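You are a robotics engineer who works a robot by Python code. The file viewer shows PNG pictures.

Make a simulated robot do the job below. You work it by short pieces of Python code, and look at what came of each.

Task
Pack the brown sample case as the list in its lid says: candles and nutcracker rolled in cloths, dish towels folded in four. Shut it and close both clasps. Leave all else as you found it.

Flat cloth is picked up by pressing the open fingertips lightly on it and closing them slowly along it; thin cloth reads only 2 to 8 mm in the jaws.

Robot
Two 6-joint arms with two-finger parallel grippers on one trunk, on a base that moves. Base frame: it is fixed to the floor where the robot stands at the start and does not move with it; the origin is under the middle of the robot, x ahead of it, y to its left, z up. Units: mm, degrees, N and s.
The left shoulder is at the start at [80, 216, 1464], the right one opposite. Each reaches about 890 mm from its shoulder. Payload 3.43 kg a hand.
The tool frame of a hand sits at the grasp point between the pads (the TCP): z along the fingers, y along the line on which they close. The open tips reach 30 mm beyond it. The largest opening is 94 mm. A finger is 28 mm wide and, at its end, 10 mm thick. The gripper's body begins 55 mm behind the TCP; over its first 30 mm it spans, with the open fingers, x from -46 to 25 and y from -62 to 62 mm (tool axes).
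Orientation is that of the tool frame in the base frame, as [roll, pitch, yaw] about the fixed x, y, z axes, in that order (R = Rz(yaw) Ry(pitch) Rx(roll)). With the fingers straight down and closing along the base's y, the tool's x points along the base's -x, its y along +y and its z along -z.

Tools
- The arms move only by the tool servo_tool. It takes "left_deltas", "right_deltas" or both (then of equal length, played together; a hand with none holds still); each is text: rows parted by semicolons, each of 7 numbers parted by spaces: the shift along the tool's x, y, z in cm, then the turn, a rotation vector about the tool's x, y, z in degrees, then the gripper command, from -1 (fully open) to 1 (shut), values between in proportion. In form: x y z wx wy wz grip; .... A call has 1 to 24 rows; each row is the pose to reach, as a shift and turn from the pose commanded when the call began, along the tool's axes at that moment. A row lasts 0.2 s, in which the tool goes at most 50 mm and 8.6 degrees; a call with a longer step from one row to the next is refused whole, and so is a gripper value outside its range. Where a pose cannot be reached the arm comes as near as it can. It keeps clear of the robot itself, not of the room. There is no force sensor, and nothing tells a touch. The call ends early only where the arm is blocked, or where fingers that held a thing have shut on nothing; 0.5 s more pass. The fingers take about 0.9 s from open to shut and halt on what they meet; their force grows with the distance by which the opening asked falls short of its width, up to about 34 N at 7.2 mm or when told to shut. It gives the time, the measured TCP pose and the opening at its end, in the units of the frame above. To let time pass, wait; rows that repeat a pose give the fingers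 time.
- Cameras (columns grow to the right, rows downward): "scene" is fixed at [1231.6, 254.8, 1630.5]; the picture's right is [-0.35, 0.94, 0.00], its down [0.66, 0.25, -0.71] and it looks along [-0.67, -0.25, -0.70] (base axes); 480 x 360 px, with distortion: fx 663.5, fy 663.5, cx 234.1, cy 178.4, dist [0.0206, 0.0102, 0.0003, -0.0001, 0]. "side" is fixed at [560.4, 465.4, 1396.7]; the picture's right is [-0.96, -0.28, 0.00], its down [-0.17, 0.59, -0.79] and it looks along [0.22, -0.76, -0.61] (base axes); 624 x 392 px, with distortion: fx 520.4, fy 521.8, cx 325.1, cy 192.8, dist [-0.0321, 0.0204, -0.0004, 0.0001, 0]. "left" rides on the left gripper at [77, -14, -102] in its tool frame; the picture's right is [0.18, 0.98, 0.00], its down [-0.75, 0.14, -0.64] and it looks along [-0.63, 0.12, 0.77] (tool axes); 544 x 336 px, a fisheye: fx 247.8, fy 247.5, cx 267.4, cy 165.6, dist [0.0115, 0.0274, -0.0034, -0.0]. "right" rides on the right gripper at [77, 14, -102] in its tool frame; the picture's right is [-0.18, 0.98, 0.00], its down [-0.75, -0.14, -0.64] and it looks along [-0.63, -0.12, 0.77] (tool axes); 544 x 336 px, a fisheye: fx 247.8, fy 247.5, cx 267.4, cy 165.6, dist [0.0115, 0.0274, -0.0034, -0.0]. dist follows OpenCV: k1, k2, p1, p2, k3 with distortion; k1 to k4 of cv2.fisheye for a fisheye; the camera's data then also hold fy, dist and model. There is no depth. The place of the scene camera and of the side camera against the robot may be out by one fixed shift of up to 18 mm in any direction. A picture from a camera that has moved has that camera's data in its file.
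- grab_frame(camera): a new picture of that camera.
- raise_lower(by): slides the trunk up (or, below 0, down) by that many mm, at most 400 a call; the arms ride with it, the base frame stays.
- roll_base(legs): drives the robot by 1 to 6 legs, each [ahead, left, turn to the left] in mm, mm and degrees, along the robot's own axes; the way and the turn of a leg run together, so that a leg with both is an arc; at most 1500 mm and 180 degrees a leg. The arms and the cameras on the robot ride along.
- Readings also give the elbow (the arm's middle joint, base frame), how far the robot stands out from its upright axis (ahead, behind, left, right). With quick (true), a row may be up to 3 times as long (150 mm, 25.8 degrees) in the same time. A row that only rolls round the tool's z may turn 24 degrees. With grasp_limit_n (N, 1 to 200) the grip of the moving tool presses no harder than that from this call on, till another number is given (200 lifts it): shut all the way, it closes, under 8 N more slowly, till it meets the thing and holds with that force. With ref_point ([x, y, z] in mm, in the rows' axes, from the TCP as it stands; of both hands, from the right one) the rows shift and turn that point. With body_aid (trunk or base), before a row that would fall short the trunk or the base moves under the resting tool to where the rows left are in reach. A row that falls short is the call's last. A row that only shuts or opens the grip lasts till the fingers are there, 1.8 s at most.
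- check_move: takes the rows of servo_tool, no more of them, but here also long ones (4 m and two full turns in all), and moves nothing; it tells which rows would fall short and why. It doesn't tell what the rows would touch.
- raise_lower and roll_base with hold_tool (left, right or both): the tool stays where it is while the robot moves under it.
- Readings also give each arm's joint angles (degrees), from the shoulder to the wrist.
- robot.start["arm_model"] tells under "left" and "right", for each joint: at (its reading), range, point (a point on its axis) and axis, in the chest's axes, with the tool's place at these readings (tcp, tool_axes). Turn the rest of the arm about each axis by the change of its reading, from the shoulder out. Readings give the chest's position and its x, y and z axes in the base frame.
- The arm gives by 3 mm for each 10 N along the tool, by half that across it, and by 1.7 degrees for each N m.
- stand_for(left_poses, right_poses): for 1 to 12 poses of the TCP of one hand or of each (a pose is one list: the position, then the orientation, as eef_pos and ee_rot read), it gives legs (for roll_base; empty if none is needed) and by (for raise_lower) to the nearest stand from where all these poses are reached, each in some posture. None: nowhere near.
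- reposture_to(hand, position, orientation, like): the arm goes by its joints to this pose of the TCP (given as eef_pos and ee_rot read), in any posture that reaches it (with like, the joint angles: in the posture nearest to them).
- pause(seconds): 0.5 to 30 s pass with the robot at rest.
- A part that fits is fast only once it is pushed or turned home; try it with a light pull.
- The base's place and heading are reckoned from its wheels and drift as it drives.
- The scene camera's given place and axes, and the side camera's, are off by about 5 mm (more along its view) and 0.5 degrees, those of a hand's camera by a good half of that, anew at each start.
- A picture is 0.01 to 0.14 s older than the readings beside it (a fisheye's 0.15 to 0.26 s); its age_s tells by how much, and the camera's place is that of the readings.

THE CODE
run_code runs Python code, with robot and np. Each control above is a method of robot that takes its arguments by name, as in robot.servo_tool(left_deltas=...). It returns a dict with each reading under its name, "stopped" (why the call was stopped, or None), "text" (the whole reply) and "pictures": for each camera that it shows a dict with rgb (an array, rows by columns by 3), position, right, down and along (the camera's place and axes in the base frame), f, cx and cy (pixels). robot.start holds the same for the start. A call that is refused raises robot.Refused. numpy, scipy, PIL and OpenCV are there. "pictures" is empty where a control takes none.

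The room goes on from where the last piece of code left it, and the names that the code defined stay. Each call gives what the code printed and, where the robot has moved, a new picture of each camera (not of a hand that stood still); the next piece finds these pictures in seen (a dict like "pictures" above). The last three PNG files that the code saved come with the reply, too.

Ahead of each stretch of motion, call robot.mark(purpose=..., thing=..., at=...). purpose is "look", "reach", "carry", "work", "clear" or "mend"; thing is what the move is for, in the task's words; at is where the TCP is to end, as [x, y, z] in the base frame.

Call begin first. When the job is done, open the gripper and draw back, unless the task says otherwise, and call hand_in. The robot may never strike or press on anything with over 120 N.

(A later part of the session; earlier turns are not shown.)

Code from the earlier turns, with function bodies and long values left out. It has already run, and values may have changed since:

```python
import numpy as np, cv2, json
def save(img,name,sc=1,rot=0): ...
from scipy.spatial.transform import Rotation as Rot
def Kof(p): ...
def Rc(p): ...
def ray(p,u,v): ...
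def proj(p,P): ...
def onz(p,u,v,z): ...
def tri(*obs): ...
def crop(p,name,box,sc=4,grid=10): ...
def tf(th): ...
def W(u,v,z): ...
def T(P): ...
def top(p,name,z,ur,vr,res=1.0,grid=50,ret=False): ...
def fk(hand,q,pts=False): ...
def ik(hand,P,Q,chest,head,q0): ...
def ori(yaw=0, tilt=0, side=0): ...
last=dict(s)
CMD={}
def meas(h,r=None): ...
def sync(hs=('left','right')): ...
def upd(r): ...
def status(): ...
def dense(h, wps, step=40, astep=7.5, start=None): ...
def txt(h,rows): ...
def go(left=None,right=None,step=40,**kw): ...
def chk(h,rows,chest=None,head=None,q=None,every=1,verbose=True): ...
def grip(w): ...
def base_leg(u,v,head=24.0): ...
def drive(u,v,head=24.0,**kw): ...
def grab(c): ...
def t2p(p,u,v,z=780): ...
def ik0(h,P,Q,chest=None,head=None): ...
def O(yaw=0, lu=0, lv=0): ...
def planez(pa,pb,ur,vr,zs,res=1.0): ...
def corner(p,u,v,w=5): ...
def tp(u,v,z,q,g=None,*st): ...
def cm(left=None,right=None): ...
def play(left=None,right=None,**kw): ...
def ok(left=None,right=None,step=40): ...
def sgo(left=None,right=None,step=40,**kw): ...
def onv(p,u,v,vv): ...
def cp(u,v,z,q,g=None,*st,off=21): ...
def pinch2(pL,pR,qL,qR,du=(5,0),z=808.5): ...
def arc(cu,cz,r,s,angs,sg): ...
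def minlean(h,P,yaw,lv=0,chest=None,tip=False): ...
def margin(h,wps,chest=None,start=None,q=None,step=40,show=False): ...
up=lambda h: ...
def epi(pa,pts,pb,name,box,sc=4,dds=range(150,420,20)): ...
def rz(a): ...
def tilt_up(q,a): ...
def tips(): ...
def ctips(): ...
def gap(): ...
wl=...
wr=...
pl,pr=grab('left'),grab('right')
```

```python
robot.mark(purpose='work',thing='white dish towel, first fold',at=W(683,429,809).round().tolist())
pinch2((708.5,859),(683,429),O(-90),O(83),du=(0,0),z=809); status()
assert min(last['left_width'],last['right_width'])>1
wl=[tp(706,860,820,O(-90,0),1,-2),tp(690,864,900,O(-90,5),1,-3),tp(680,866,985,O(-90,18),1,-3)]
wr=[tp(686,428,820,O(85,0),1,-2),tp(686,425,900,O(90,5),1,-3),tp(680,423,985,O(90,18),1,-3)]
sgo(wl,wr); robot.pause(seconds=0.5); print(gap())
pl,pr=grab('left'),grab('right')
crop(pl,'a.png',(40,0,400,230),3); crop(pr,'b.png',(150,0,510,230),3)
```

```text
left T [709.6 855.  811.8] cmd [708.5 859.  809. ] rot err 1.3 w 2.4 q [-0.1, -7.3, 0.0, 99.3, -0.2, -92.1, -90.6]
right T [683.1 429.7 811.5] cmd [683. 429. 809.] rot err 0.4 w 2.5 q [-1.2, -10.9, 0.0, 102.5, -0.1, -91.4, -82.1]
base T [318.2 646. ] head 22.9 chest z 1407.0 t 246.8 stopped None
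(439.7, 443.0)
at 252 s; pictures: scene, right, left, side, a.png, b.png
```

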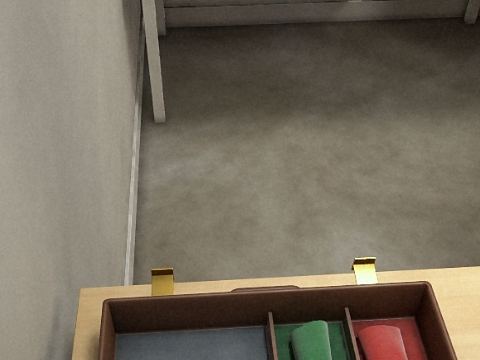

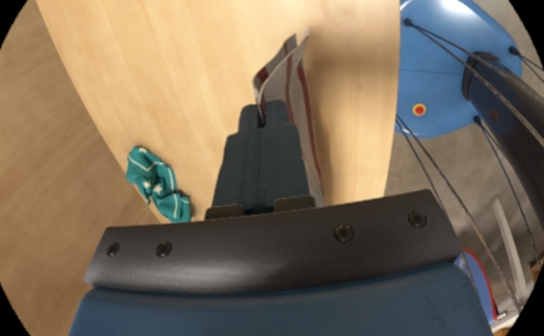

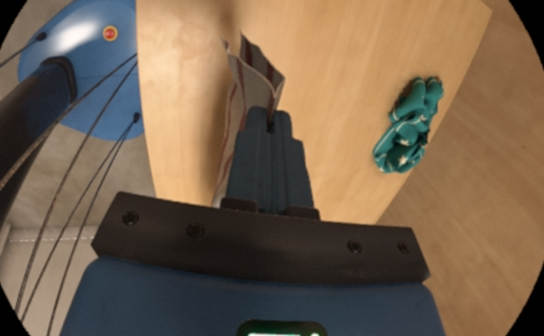

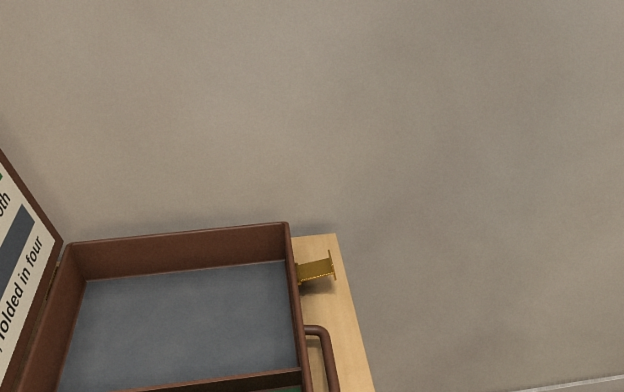

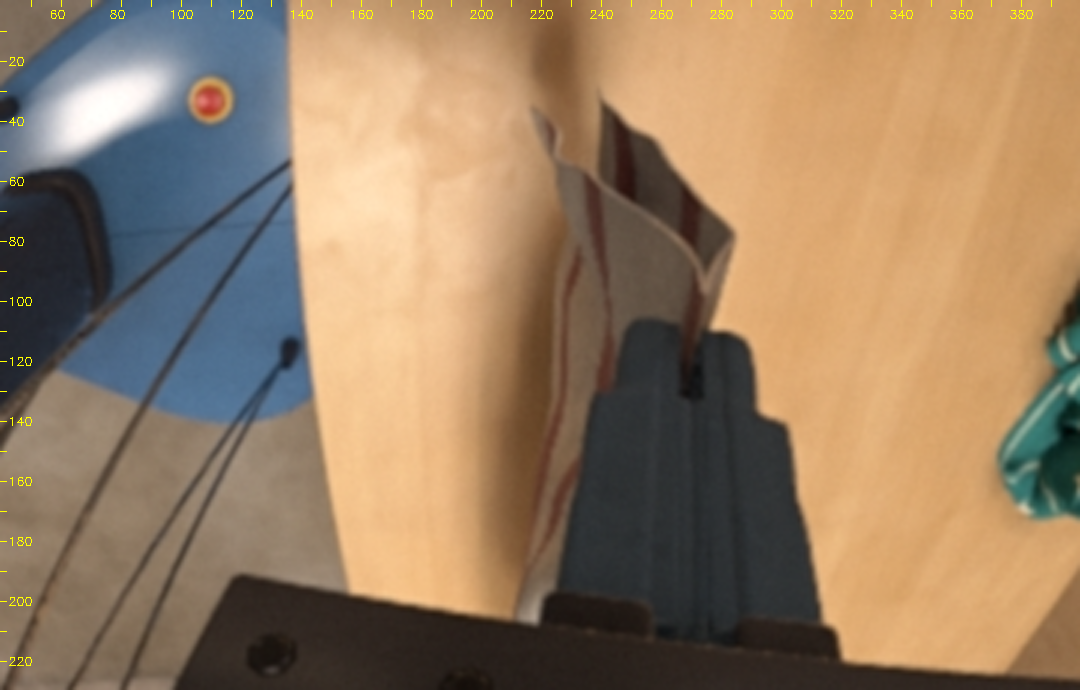

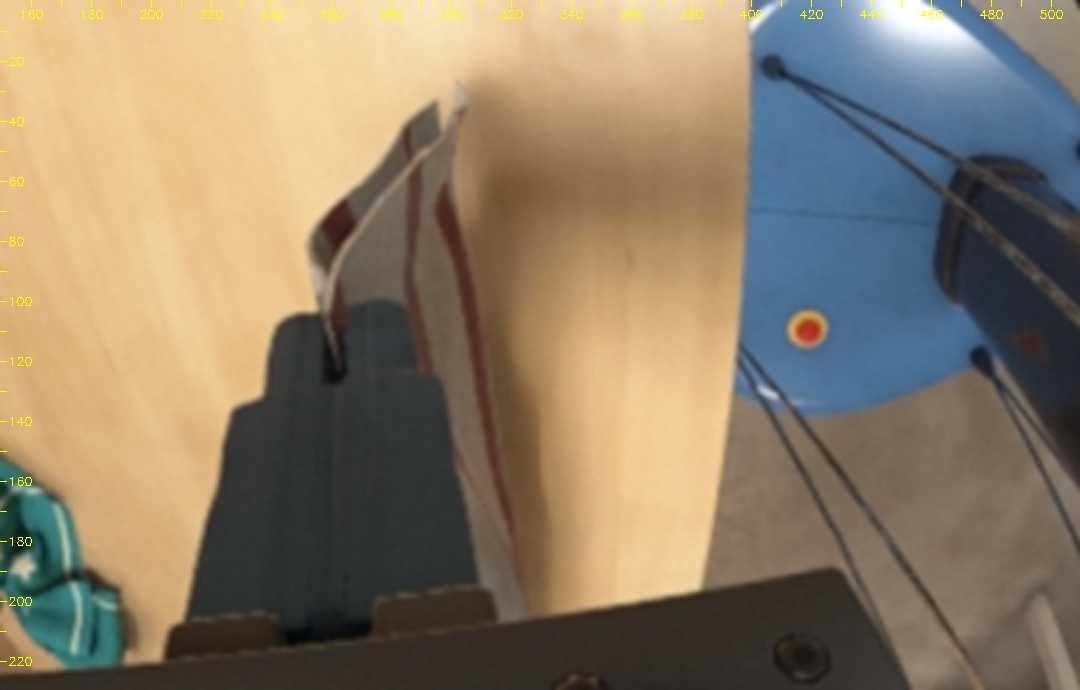

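```python
vL,vR=863,426
pp=[(695,952,12),(735,920,6),(790,870,0),(845,820,-8),(885,792,-14)]
wl=[tp(u,vL,z,O(-90,l),1,22) for u,z,l in pp]; wr=[tp(u,vR,z,O(90,l),1,22) for u,z,l in pp]
robot.mark(purpose='work',thing='white dish towel, first fold',at=wr[-1][0].round().tolist())
sgo(wl,wr)
robot.mark(purpose='clear',thing='white dish towel',at=W(800,440,950).round().tolist())
wl=[(None,None,grip(18),-1),tp(895,vL,820,O(-90,-10),grip(24),-2),tp(800,850,925,O(-90,6),-1,30)]
wr=[(None,None,grip(18),-1),tp(895,vR,820,O(90,-10),grip(24),-2),tp(795,440,925,O(90,6),-1,30)]
sgo(wl,wr)
pl,pr=grab('left'),grab('right')
top(pl,'a.png',786,(640,940),(600,950),0.38,25); top(pr,'b.png',786,(640,940),(340,690),0.38,25)
```

```text
at 258 s; pictures: scene, right, left, side, a.png, b.png
```

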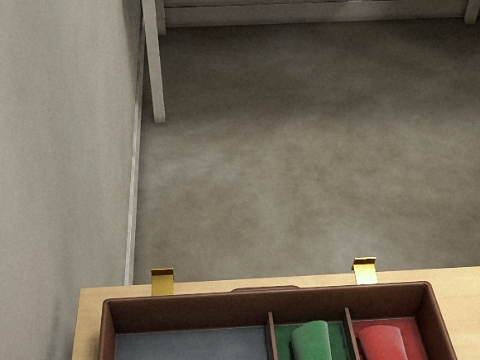

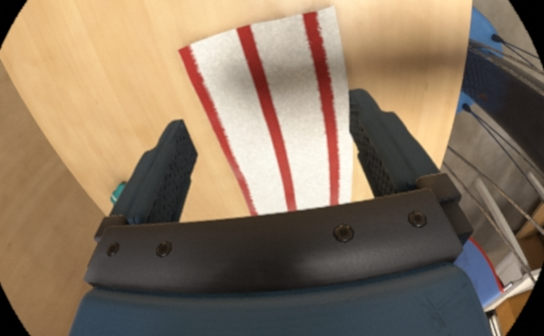

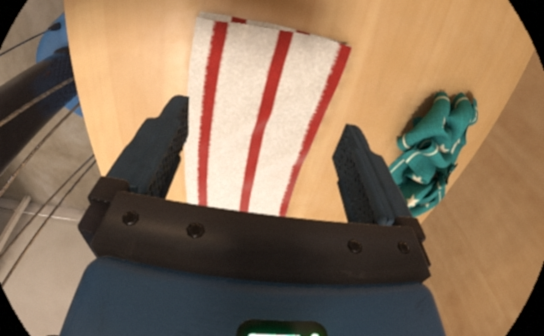

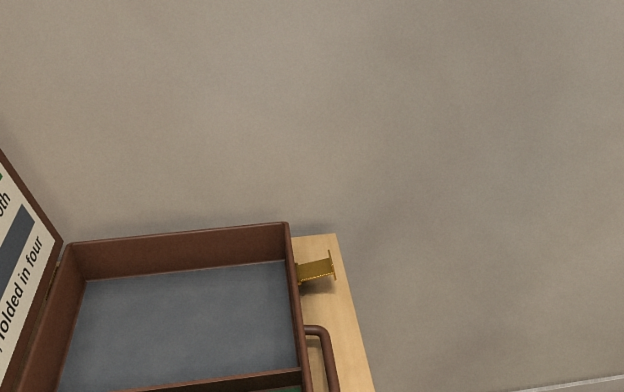

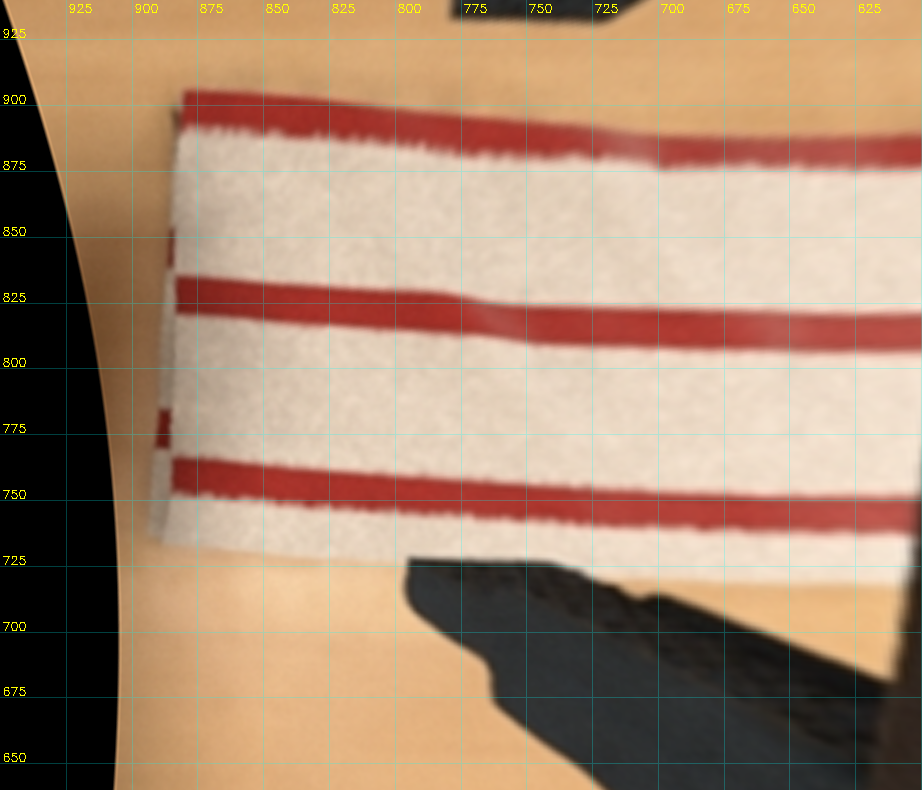

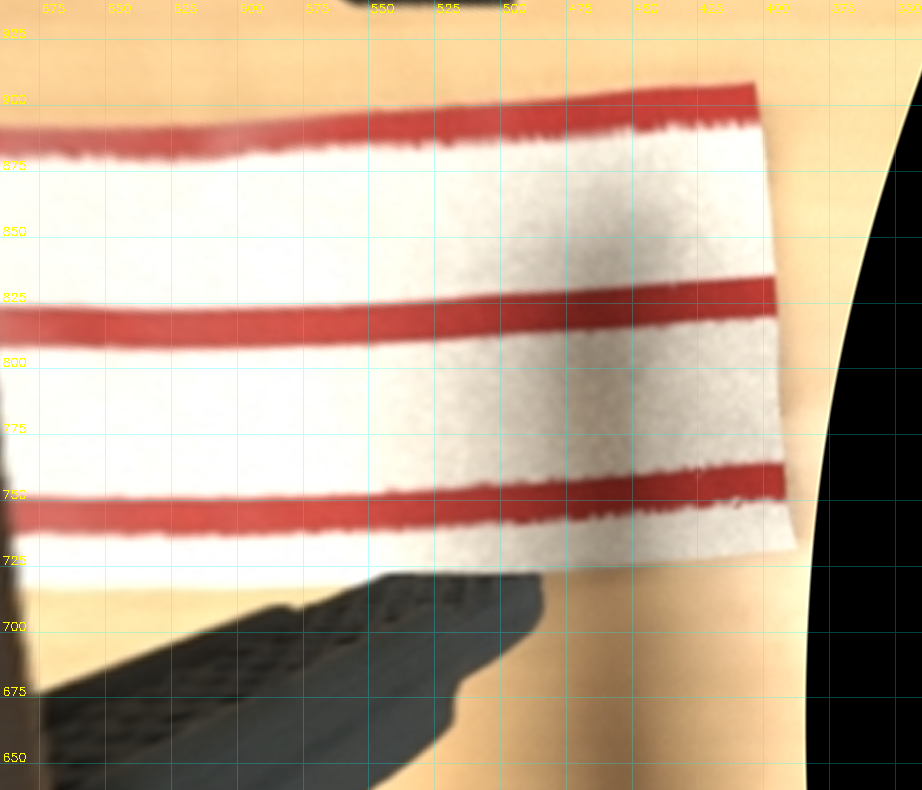

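```python
robot.mark(purpose='reach',thing='white dish towel, middle of the doubled strip',at=W(803,641,812).round().tolist())
wr=[(W(803,600,880),O(20,2),grip(70),35),(W(803,641,835),O(0),grip(66),25)]
wl=[(W(790,900,985),O(-90,12,-12),-1,25)]
sgo(wl,wr)
pr=grab('right'); top(pr,'a.png',786,(700,920),(450,830),0.35,25)
robot.mark(purpose='work',thing='white dish towel, second fold',at=W(803,641,809).round().tolist())
sgo(right=[(W(803,641,818),None,None,15),(W(803,641,809.5),None,None,5),(None,None,None,-1),(None,None,1,-10),(None,None,1,-1)],grasp_limit_n=200); status()
pl,pr=grab('left'),grab('right')
top(pl,'b.png',786,(640,940),(500,950),0.4,25)
```

```text
left T [791.5 894.4 985.4] cmd [790. 900. 985.] rot err 1.2 w 93.6 q [13.5, 4.8, 0.0, 116.4, 15.7, -111.5, -98.4]
right T [803.9 640.7 812. ] cmd [803.  641.  809.5] rot err 0.3 w 6.8 q [-28.4, 17.6, 0.0, 69.1, -0.2, -86.4, 27.9]
base T [318.2 646. ] head 22.9 chest z 1407.0 t 271.6 stopped None
at 272 s; pictures: scene, right, left, side, a.png, b.png
```

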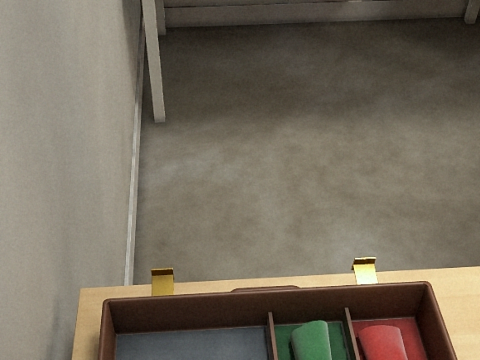

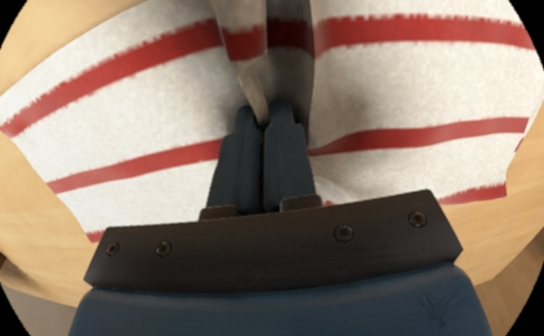

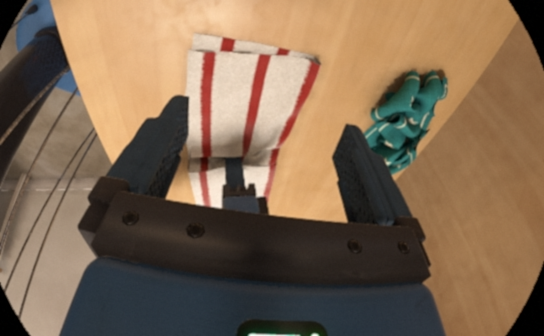

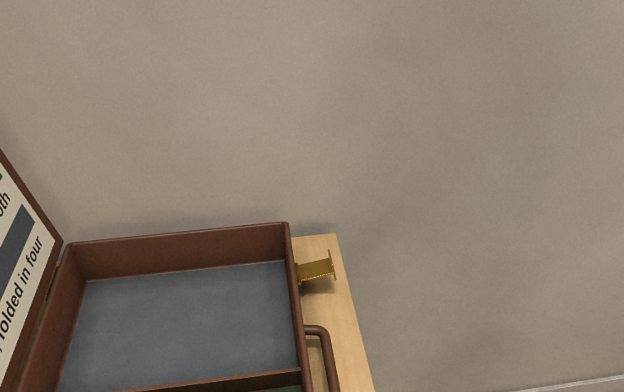

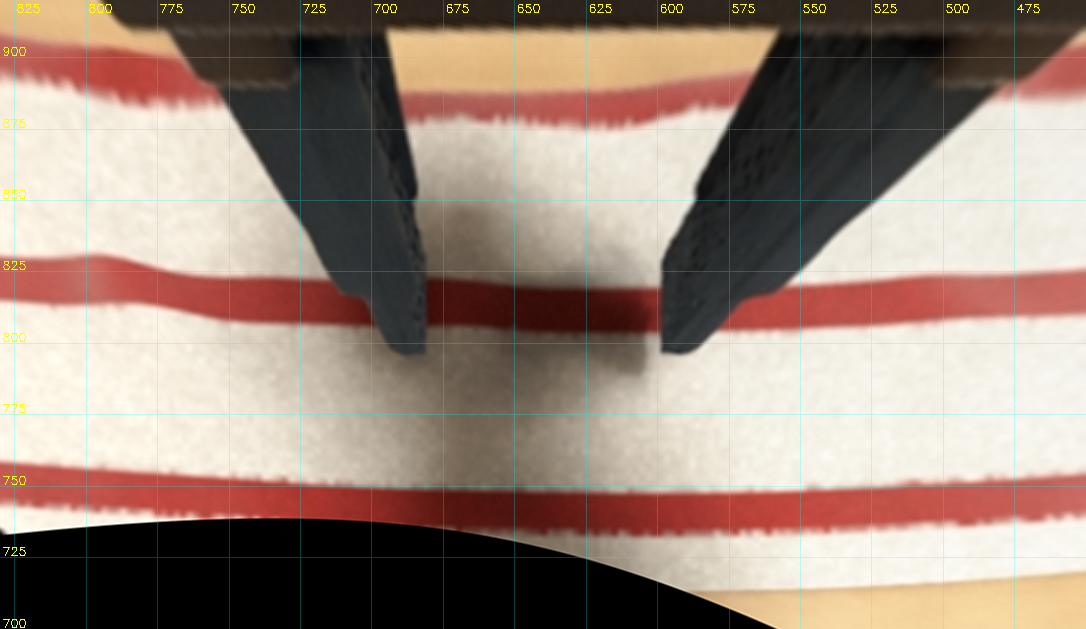

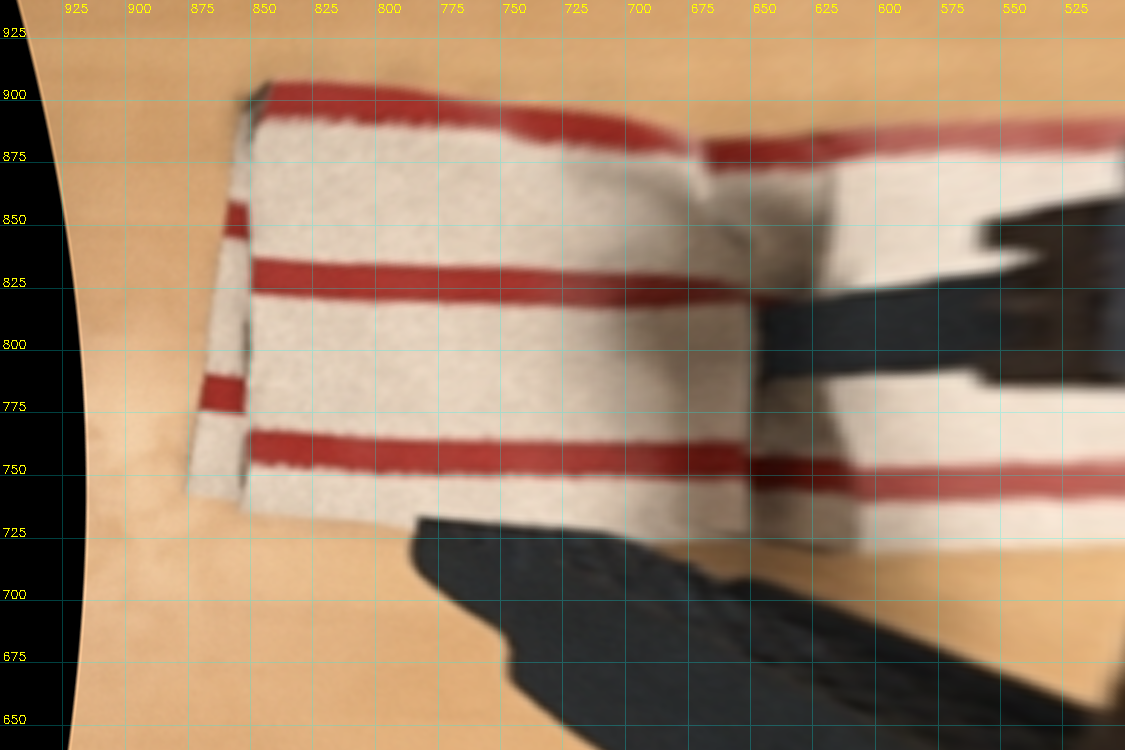

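```python
sync(['left'])
robot.mark(purpose='carry',thing='white dish towel, folded in four',at=W(790,600,1075).round().tolist())
wr=[tp(803,641,830,O(0),1,15),tp(803,641,950,O(0,0),1,25),tp(810,620,1050,O(45,14),1,25),tp(810,600,1075,O(90,26),1,25)]
wl=[(None,None,None,-8),tp(800,860,960,O(-90,12,-50),-1,25)]
print(margin('right',wr),margin('left',wl))
sgo(wl,wr); robot.pause(seconds=0.6); status()
pl,pr=grab('left'),grab('right')
save(pl['rgb'],'a.png',2.2,180); crop(pr,'b.png',(150,0,510,230),3)
```

```text
{'n': 23, 'err': np.float64(30.0), 'j4': (np.float64(70.7), np.float64(125.7)), 'j6': (np.float64(-115.0), np.float64(-88.4)), 'j5': (np.float64(-13.7), np.float64(0.0)), 'j7': (np.float64(-69.5), np.float64(27.7)), 'end': [-30.1, 13.8, 0.0, 125.7, -13.7, -115.0, -69.5]} {'n': 14, 'err': np.float64(0.0), 'j4': (np.float64(97.0), np.float64(116.5)), 'j6': (np.float64(-112.8), np.float64(-111.6)), 'j5': (np.float64(15.7), np.float64(53.9)), 'j7': (np.float64(-102.8), np.float64(-98.5)), 'end': [27.5, 9.0, 0.0, 97.0, 53.9, -112.8, -102.8]}
23 rows; right hand would fall short: row 9, 10, 11, 12, 13, 14, 15, 16, 17, 18, 19, 20, 21, 22, 23 (row 9: joint 5 at its end (1 is at the shoulder); short by 4.0 mm and 0.0 degrees; the last pose is in reach with the trunk moved by 50.0 mm; with body_aid the robot looks for a place from which the rows are in reach)
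Traceback (most recent call last):
  File "code93", line 7, in <module>
    sgo(wl,wr); robot.pause(seconds=0.6); status()
    ~~~^^^^^^^
  File "code30", line 25, in sgo
    if not ok(left,right,step): raise RuntimeError('not in reach; nothing moved')
                                ^^^^^^^^^^^^^^^^^^^^^^^^^^^^^^^^^^^^^^^^^^^^^^^^^
RuntimeError: not in reach; nothing moved
at 272 s; pictures: scene, side
```

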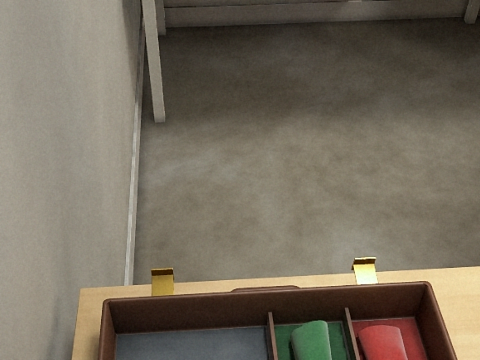

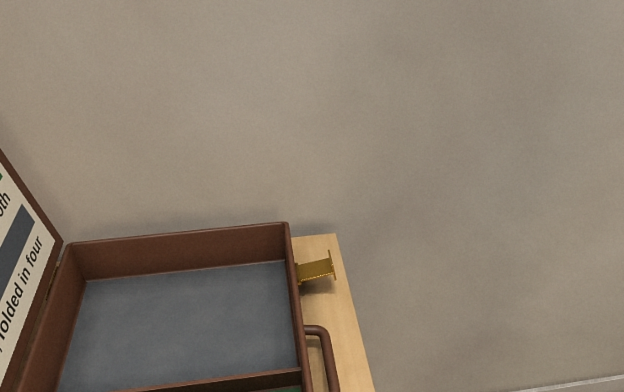

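```python
upd(robot.raise_lower(by=95)); sync()
wr=[tp(803,641,1025,O(0,0),1,25),tp(810,620,1050,O(45,6),1,25),tp(810,600,1075,O(90,14),1,25)]
wl=[tp(790,850,985,O(-90,8,-52),-1,25)]
print(margin('right',wr),margin('left',wl))
sgo(wl,wr); robot.pause(seconds=0.6); status()
pl,pr=grab('left'),grab('right')
save(pl['rgb'],'a.png',2.2,180); crop(pr,'b.png',(150,0,510,230),3)
```

```text
{'n': 21, 'err': np.float64(0.0), 'j4': (np.float64(72.5), np.float64(111.5)), 'j6': (np.float64(-113.1), np.float64(-89.9)), 'j5': (np.float64(-6.5), np.float64(0.0)), 'j7': (np.float64(-67.2), np.float64(27.9)), 'end': [-26.9, 12.4, 0.0, 111.5, -6.5, -111.2, -67.2]} {'n': 6, 'err': np.float64(0.0), 'j4': (np.float64(84.8), np.float64(113.0)), 'j6': (np.float64(-110.4), np.float64(-107.3)), 'j5': (np.float64(22.7), np.float64(51.4)), 'j7': (np.float64(-109.9), np.float64(-99.3)), 'end': [26.9, 8.2, 0.0, 84.8, 51.4, -107.3, -109.9]}
left T [ 787.4  872.8 1003.7] cmd [ 787.5  873.2 1003. ] rot err 0.3 w 93.6 q [26.3, 8.2, 0.0, 84.9, 51.6, -107.1, -109.6]
right T [ 802.9  598.9 1103.8] cmd [ 802.9  600.  1103.6] rot err 0.4 w 6.3 q [-26.3, 12.2, 0.0, 112.0, -6.4, -111.5, -67.0]
base T [318.2 646. ] head 22.9 chest z 1501.7 t 278.0 stopped None
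at 280 s; pictures: scene, right, left, side, a.png, b.png
```

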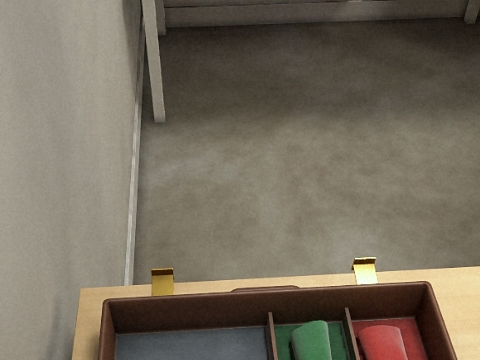

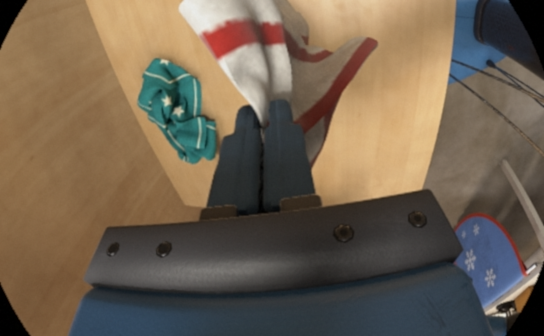

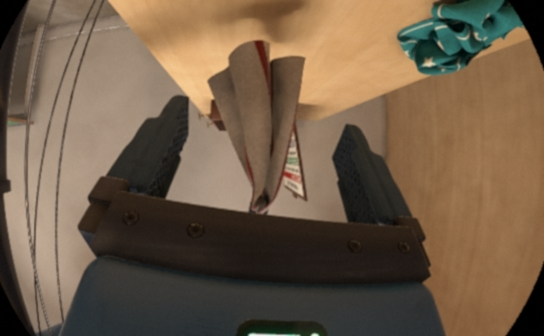

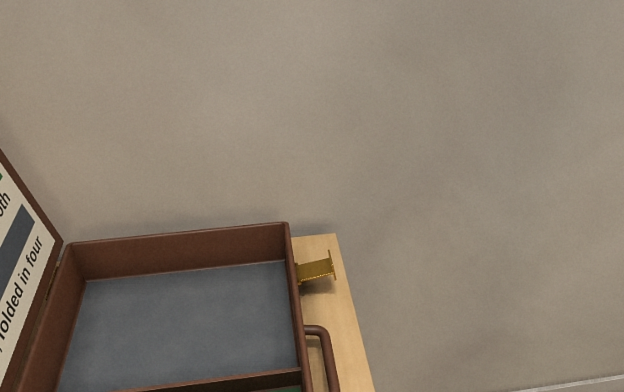

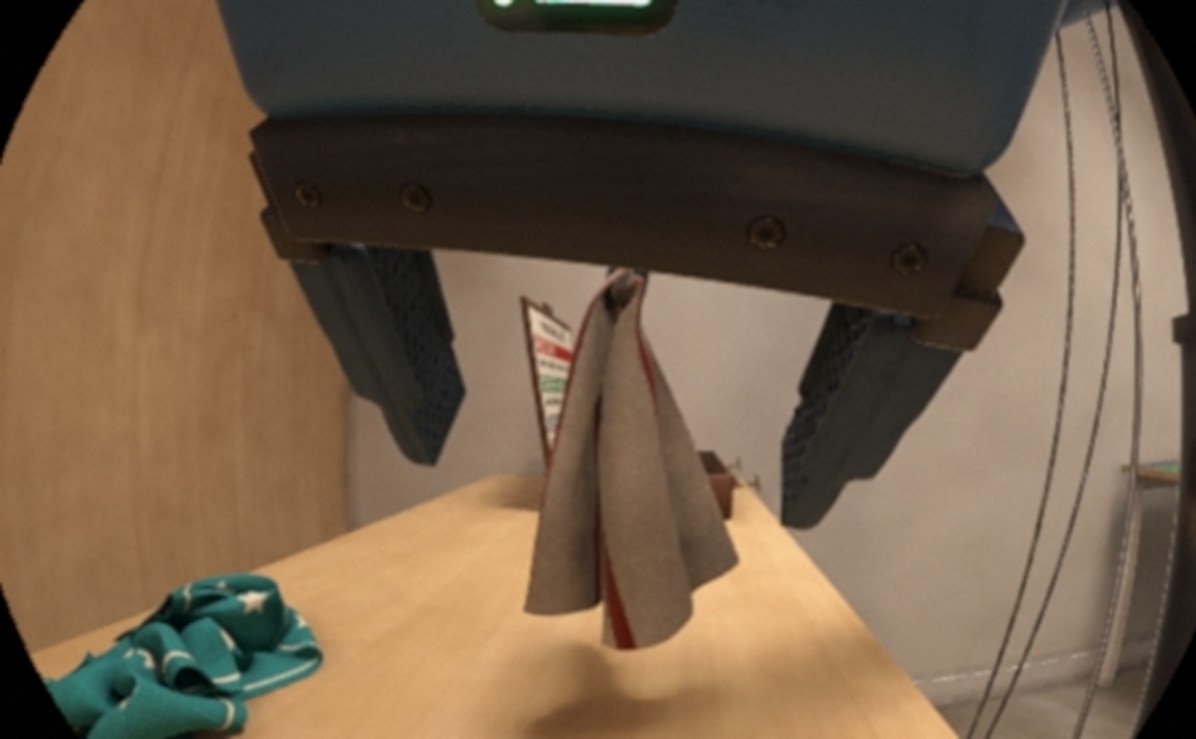

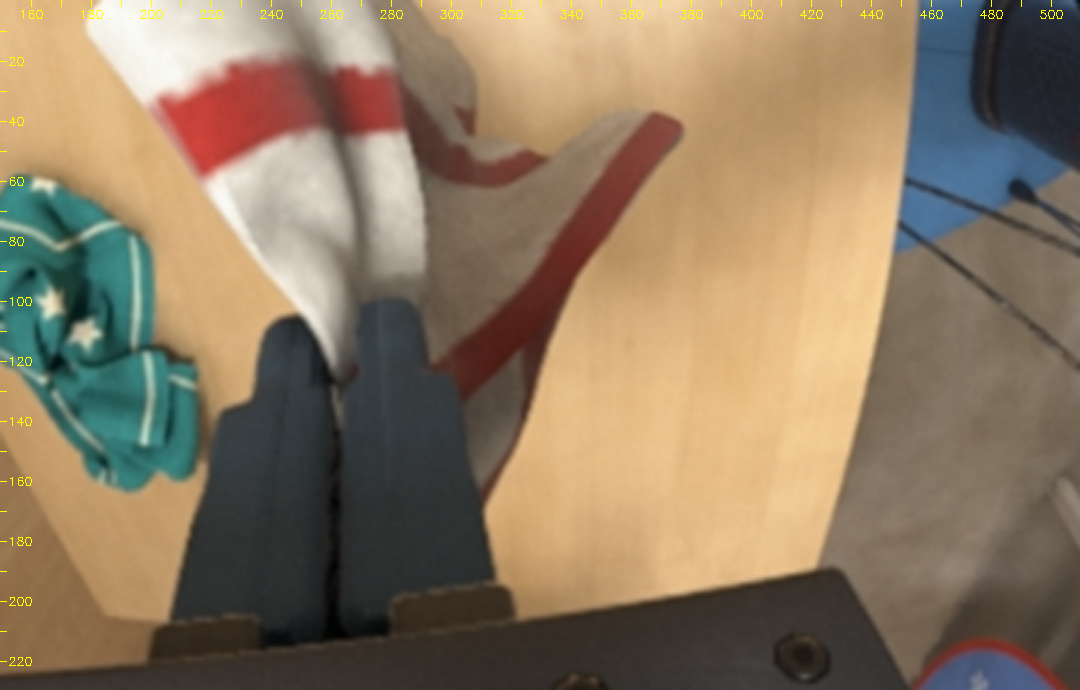

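```python
print(T(pl['position']),T(pr['position']))
crop(pl,'a.png',(190,20,330,225),5)
for px in [(259,208),(304,58),(229,60),(208,80),(255,42),(271,60)]:
    print(px,[onv(pl,*px,vv).round(0).tolist() for vv in(690,640,590,540)])
for px in [(376,42),(179,8),(332,53)]:
    print(px,[T(onz(pr,*px,z)).round(0).tolist() for z in(1060,1020,900,850)])
```

```text
[ 772.21659768 1000.29090582 1003.3       ] [ 765.07036088  522.2705074  1199.7       ]
(259, 208) [[799.0, 690.0, 1071.0], [803.0, 640.0, 1082.0], [807.0, 590.0, 1093.0], [811.0, 540.0, 1104.0]]
(304, 58) [[858.0, 690.0, 871.0], [871.0, 640.0, 849.0], [885.0, 590.0, 828.0], [899.0, 540.0, 807.0]]
(229, 60) [[758.0, 690.0, 879.0], [755.0, 640.0, 859.0], [753.0, 590.0, 839.0], [751.0, 540.0, 819.0]]
(208, 80) [[732.0, 690.0, 907.0], [725.0, 640.0, 892.0], [719.0, 590.0, 876.0], [712.0, 540.0, 861.0]]
(255, 42) [[791.0, 690.0, 852.0], [794.0, 640.0, 827.0], [797.0, 590.0, 803.0], [800.0, 540.0, 778.0]]
(271, 60) [[813.0, 690.0, 877.0], [819.0, 640.0, 857.0], [826.0, 590.0, 837.0], [832.0, 540.0, 816.0]]
(376, 42) [[744.0, 556.0, 1060.0], [738.0, 565.0, 1020.0], [721.0, 594.0, 900.0], [713.0, 606.0, 850.0]]
(179, 8) [[855.0, 519.0, 1060.0], [880.0, 518.0, 1020.0], [957.0, 515.0, 900.0], [989.0, 514.0, 850.0]]
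(332, 53) [[769.0, 561.0, 1060.0], [770.0, 572.0, 1020.0], [774.0, 606.0, 900.0], [775.0, 620.0, 850.0]]
at 280 s; pictures: a.png
```

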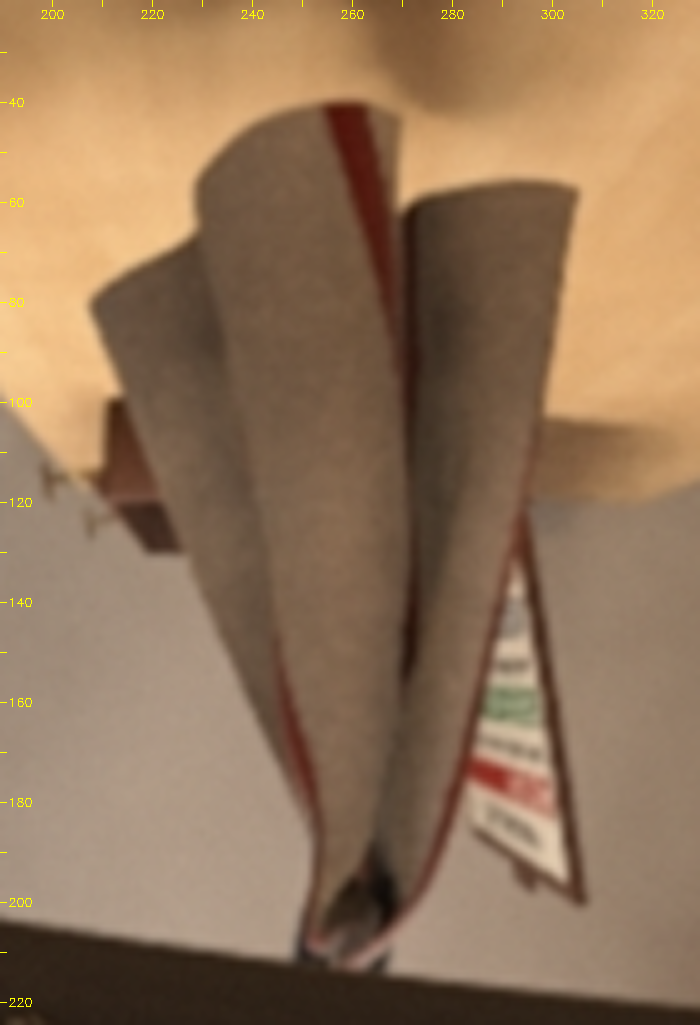

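```python
q=O(-90,18,-48)
wl=[tp(798,770,1075,q,grip(60),25),tp(800,715,1085,q,grip(60),20)]
print(margin('left',wl))
robot.mark(purpose='mend',thing='white dish towel, second hold on the fold',at=tp(802,660,1052,q)[0].round().tolist())
sgo(wl); status()
pl2=grab('left'); crop(pl2,'a.png',(150,0,400,230),4)
```

```text
{'n': 8, 'err': np.float64(0.0), 'j4': (np.float64(90.7), np.float64(112.6)), 'j6': (np.float64(-106.6), np.float64(-97.4)), 'j5': (np.float64(49.9), np.float64(52.9)), 'j7': (np.float64(-106.9), np.float64(-88.9)), 'end': [6.3, 1.1, 0.0, 112.6, 49.9, -97.4, -88.9]}
left T [ 793.7  736.3 1104.4] cmd [ 793.9  736.9 1103.8] rot err 0.1 w 59.5 q [5.7, 1.4, 0.0, 112.4, 50.0, -97.5, -88.7]
right T [ 803.   598.5 1104.3] cmd [ 802.9  600.  1103.6] rot err 0.4 w 6.3 q [-26.3, 12.3, 0.0, 112.0, -6.4, -111.6, -67.1]
base T [318.2 646. ] head 22.9 chest z 1501.7 t 281.6 stopped None
at 282 s; pictures: scene, left, side, a.png
```

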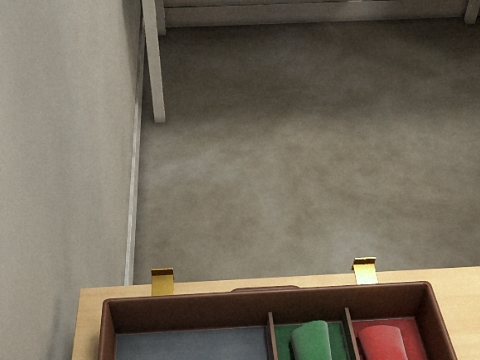

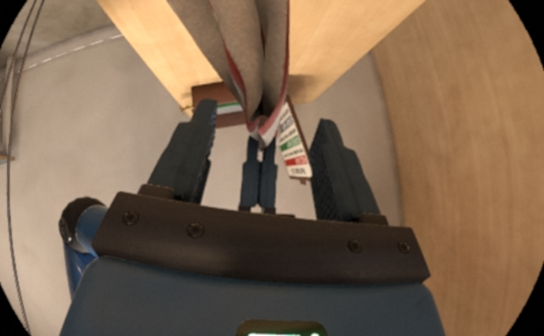

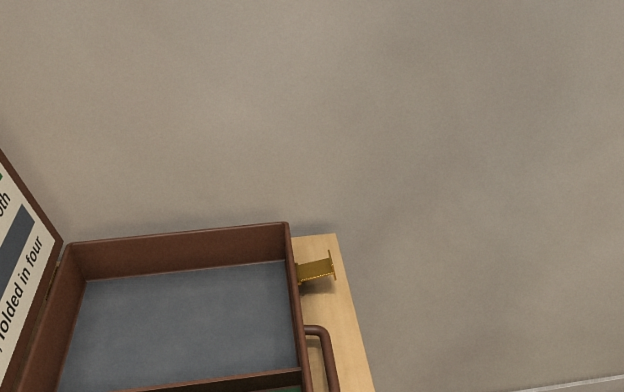

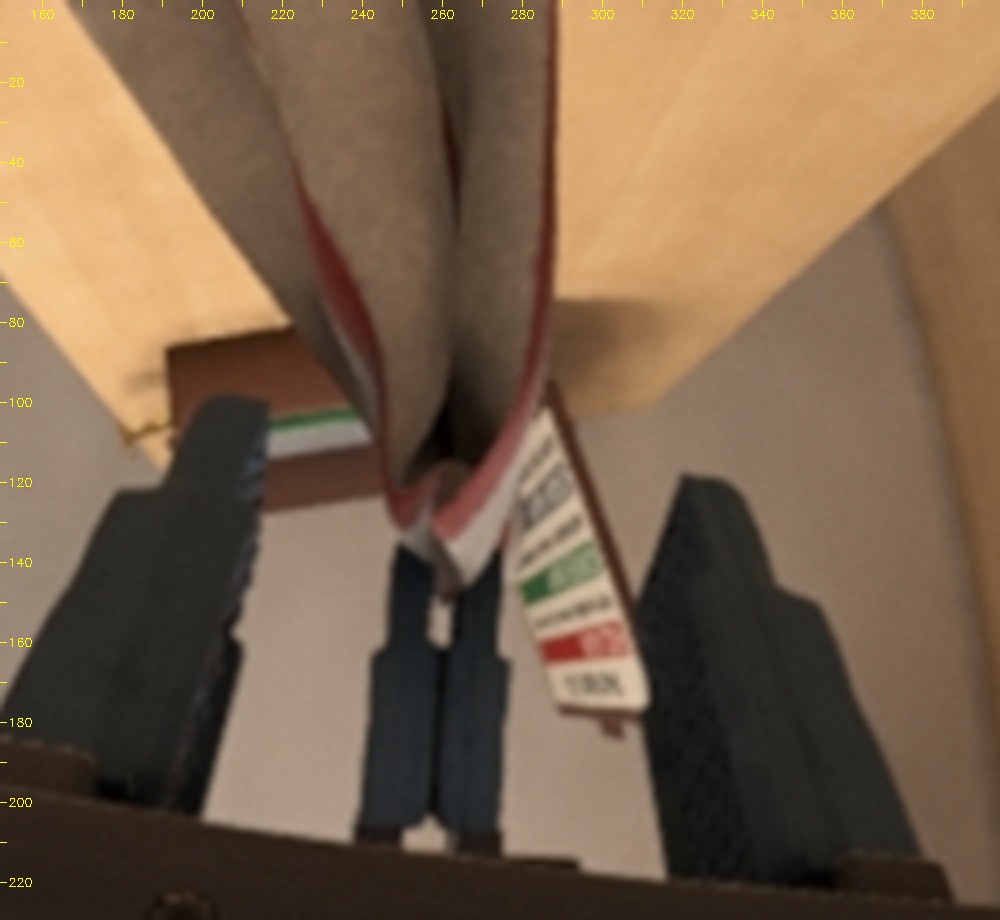

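```python
for a,b in [((252,207),(250,130)),((260,211),(259,132)),((270,204),(275,113))]:
    X,e=tri((pl,*a),(pl2,*b)); print(T(X).round(0),e)
print(tips())
```

```text
[ 792.  656. 1077.] [[0.6, 0.0], [-1.0, 0.1]]
[ 801.  664. 1081.] [[-0.9, -0.1], [1.6, -0.1]]
[ 814.  673. 1069.] [[-0.5, -0.1], [0.8, -0.0]]
[array([ 799.73680924,  714.39015978, 1085.6196655 ]), array([ 810.0093152 ,  598.56213012, 1075.65158238])]
at 282 s; pictures: none, as the robot has not moved
```

```python
sgo(left=[tp(803,650,1059,q,grip(56),15)])
pa=grab('left')
go(left=[(None,None,1,-4),(None,None,1,-1)],grasp_limit_n=200); status()
pl,pr=grab('left'),grab('right')
crop(pa,'a.png',(150,0,400,230),3);crop(pl,'b.png',(150,0,400,230),3); crop(pr,'c.png',(150,0,510,230),3)
```

```text
left T [ 798.1  672.1 1078.8] cmd [ 796.9  671.9 1077.8] rot err 0.4 w 7.6 q [-4.8, 0.9, 0.0, 108.2, 46.2, -86.8, -85.4]
right T [ 802.1  598.7 1103.8] cmd [ 802.9  600.  1103.6] rot err 0.4 w 7.0 q [-26.4, 12.2, 0.0, 112.0, -6.3, -111.8, -67.3]
base T [318.2 646. ] head 22.9 chest z 1501.7 t 289.9 stopped None
at 290 s; pictures: scene, left, side, a.png, b.png, c.png
```

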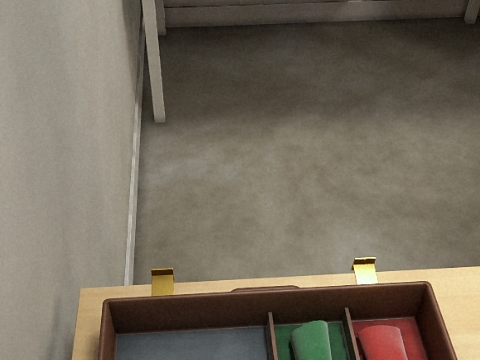

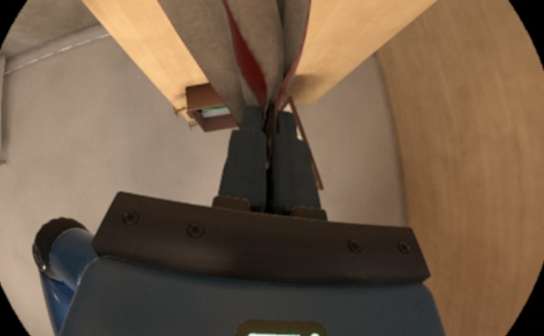

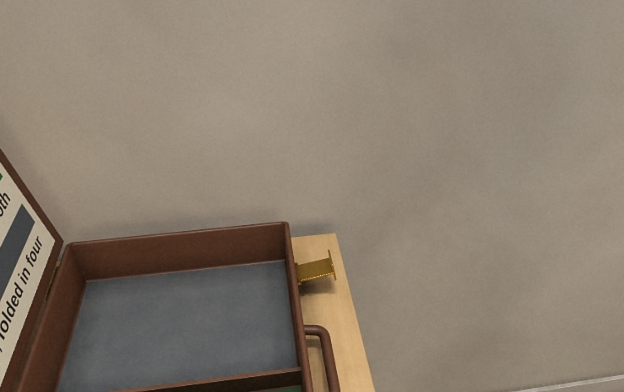

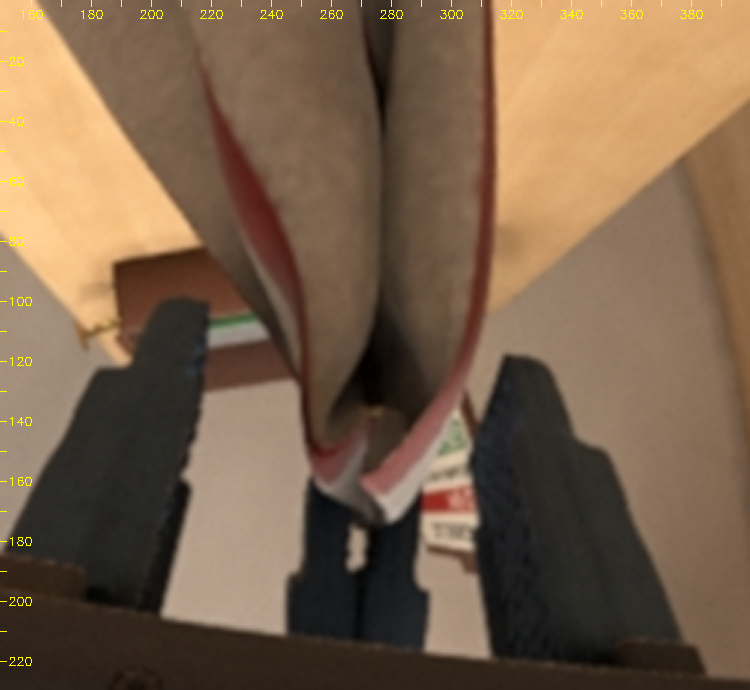

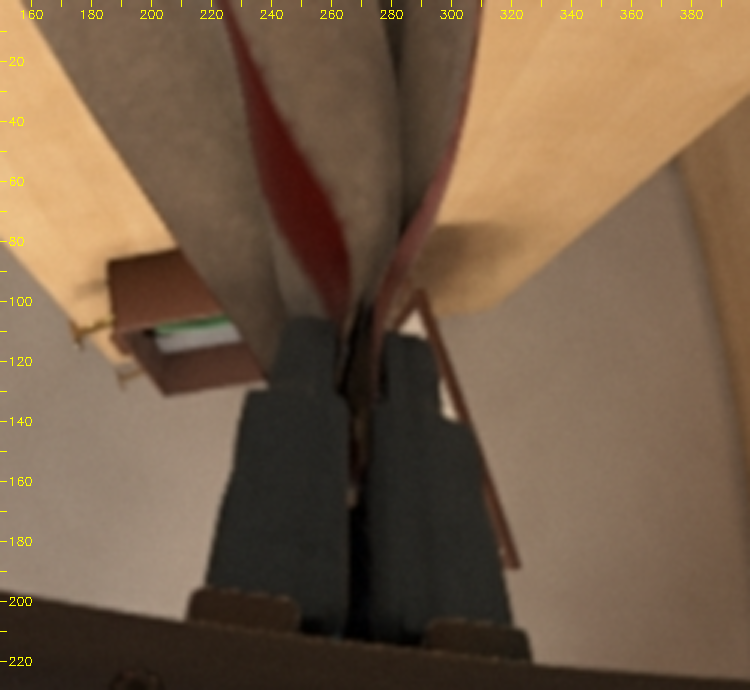

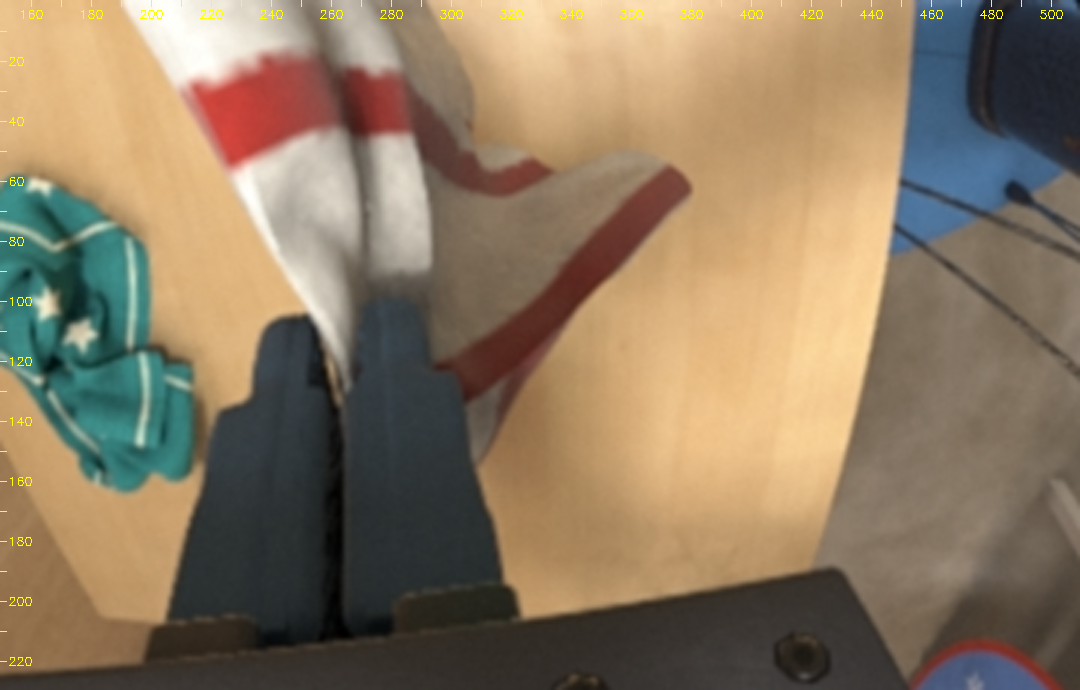

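```python
pp=[(905,1062,12),(880,1020,10),(820,955,6),(750,885,4),(690,825,2),(655,800,0)]
wr=[tp(u+6,599,z+8 if z>810 else z-6,O(90,l),1,24) for u,z,l in pp]
wl=[tp(u,654,z-6 if z>810 else z-2,O(-90,l+4,-45),1,24) for u,z,l in pp]
def same(wl,wr,step=24):
    # give both hands the same row counts
    pl_,pr_=CMD['left'],CMD['right']; a=[];b=[]
    for x,y in zip(wl,wr):
        n=max(np.linalg.norm(x[0]-pl_[0])/step,np.linalg.norm(y[0]-pr_[0])/step,np.degrees(Rot.from_matrix(x[1]@pl_[1].T).magnitude())/7.5,np.degrees(Rot.from_matrix(y[1]@pr_[1].T).magnitude())/7.5,1)
        n=int(np.ceil(n-1e-6)); a.append((x[0],x[1],x[2],-n)); b.append((y[0],y[1],y[2],-n)); pl_,pr_=x[:2],y[:2]
    return a,b
wl,wr=same(wl,wr)
print(margin('left',wl),margin('right',wr))
robot.mark(purpose='mend',thing='white dish towel, lay it down to change hold',at=wr[-1][0].round().tolist())
sgo(wl,wr); status()
pl,pr=grab('left'),grab('right')
top(pl,'a.png',790,(600,960),(480,800),0.4,25); top(pr,'b.png',790,(600,960),(480,800),0.4,25)
```

```text
{'n': 24, 'err': np.float64(0.0), 'j4': (np.float64(73.1), np.float64(104.9)), 'j6': (np.float64(-87.2), np.float64(-62.8)), 'j5': (np.float64(43.6), np.float64(51.0)), 'j7': (np.float64(-107.0), np.float64(-85.8)), 'end': [-7.9, -9.7, 0.0, 73.1, 51.0, -62.8, -107.0]} {'n': 24, 'err': np.float64(0.0), 'j4': (np.float64(79.8), np.float64(107.5)), 'j6': (np.float64(-110.1), np.float64(-76.6)), 'j5': (np.float64(-6.0), np.float64(0.0)), 'j7': (np.float64(-71.2), np.float64(-57.0)), 'end': [-34.1, -3.2, 0.0, 79.8, 0.0, -76.6, -57.0]}
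left T [655.4 674.1 821.3] cmd [653.5 674.9 818.8] rot err 0.2 w 7.8 q [-8.4, -9.4, 0.0, 73.3, 51.0, -62.9, -106.7]
right T [660.9 600.1 825.7] cmd [661.  599.  823.5] rot err 0.4 w 6.5 q [-33.6, -3.6, 0.0, 80.7, 0.3, -76.8, -57.0]
base T [318.2 646. ] head 22.9 chest z 1501.8 t 295.2 stopped None
at 295 s; pictures: scene, right, left, side, a.png, b.png
```

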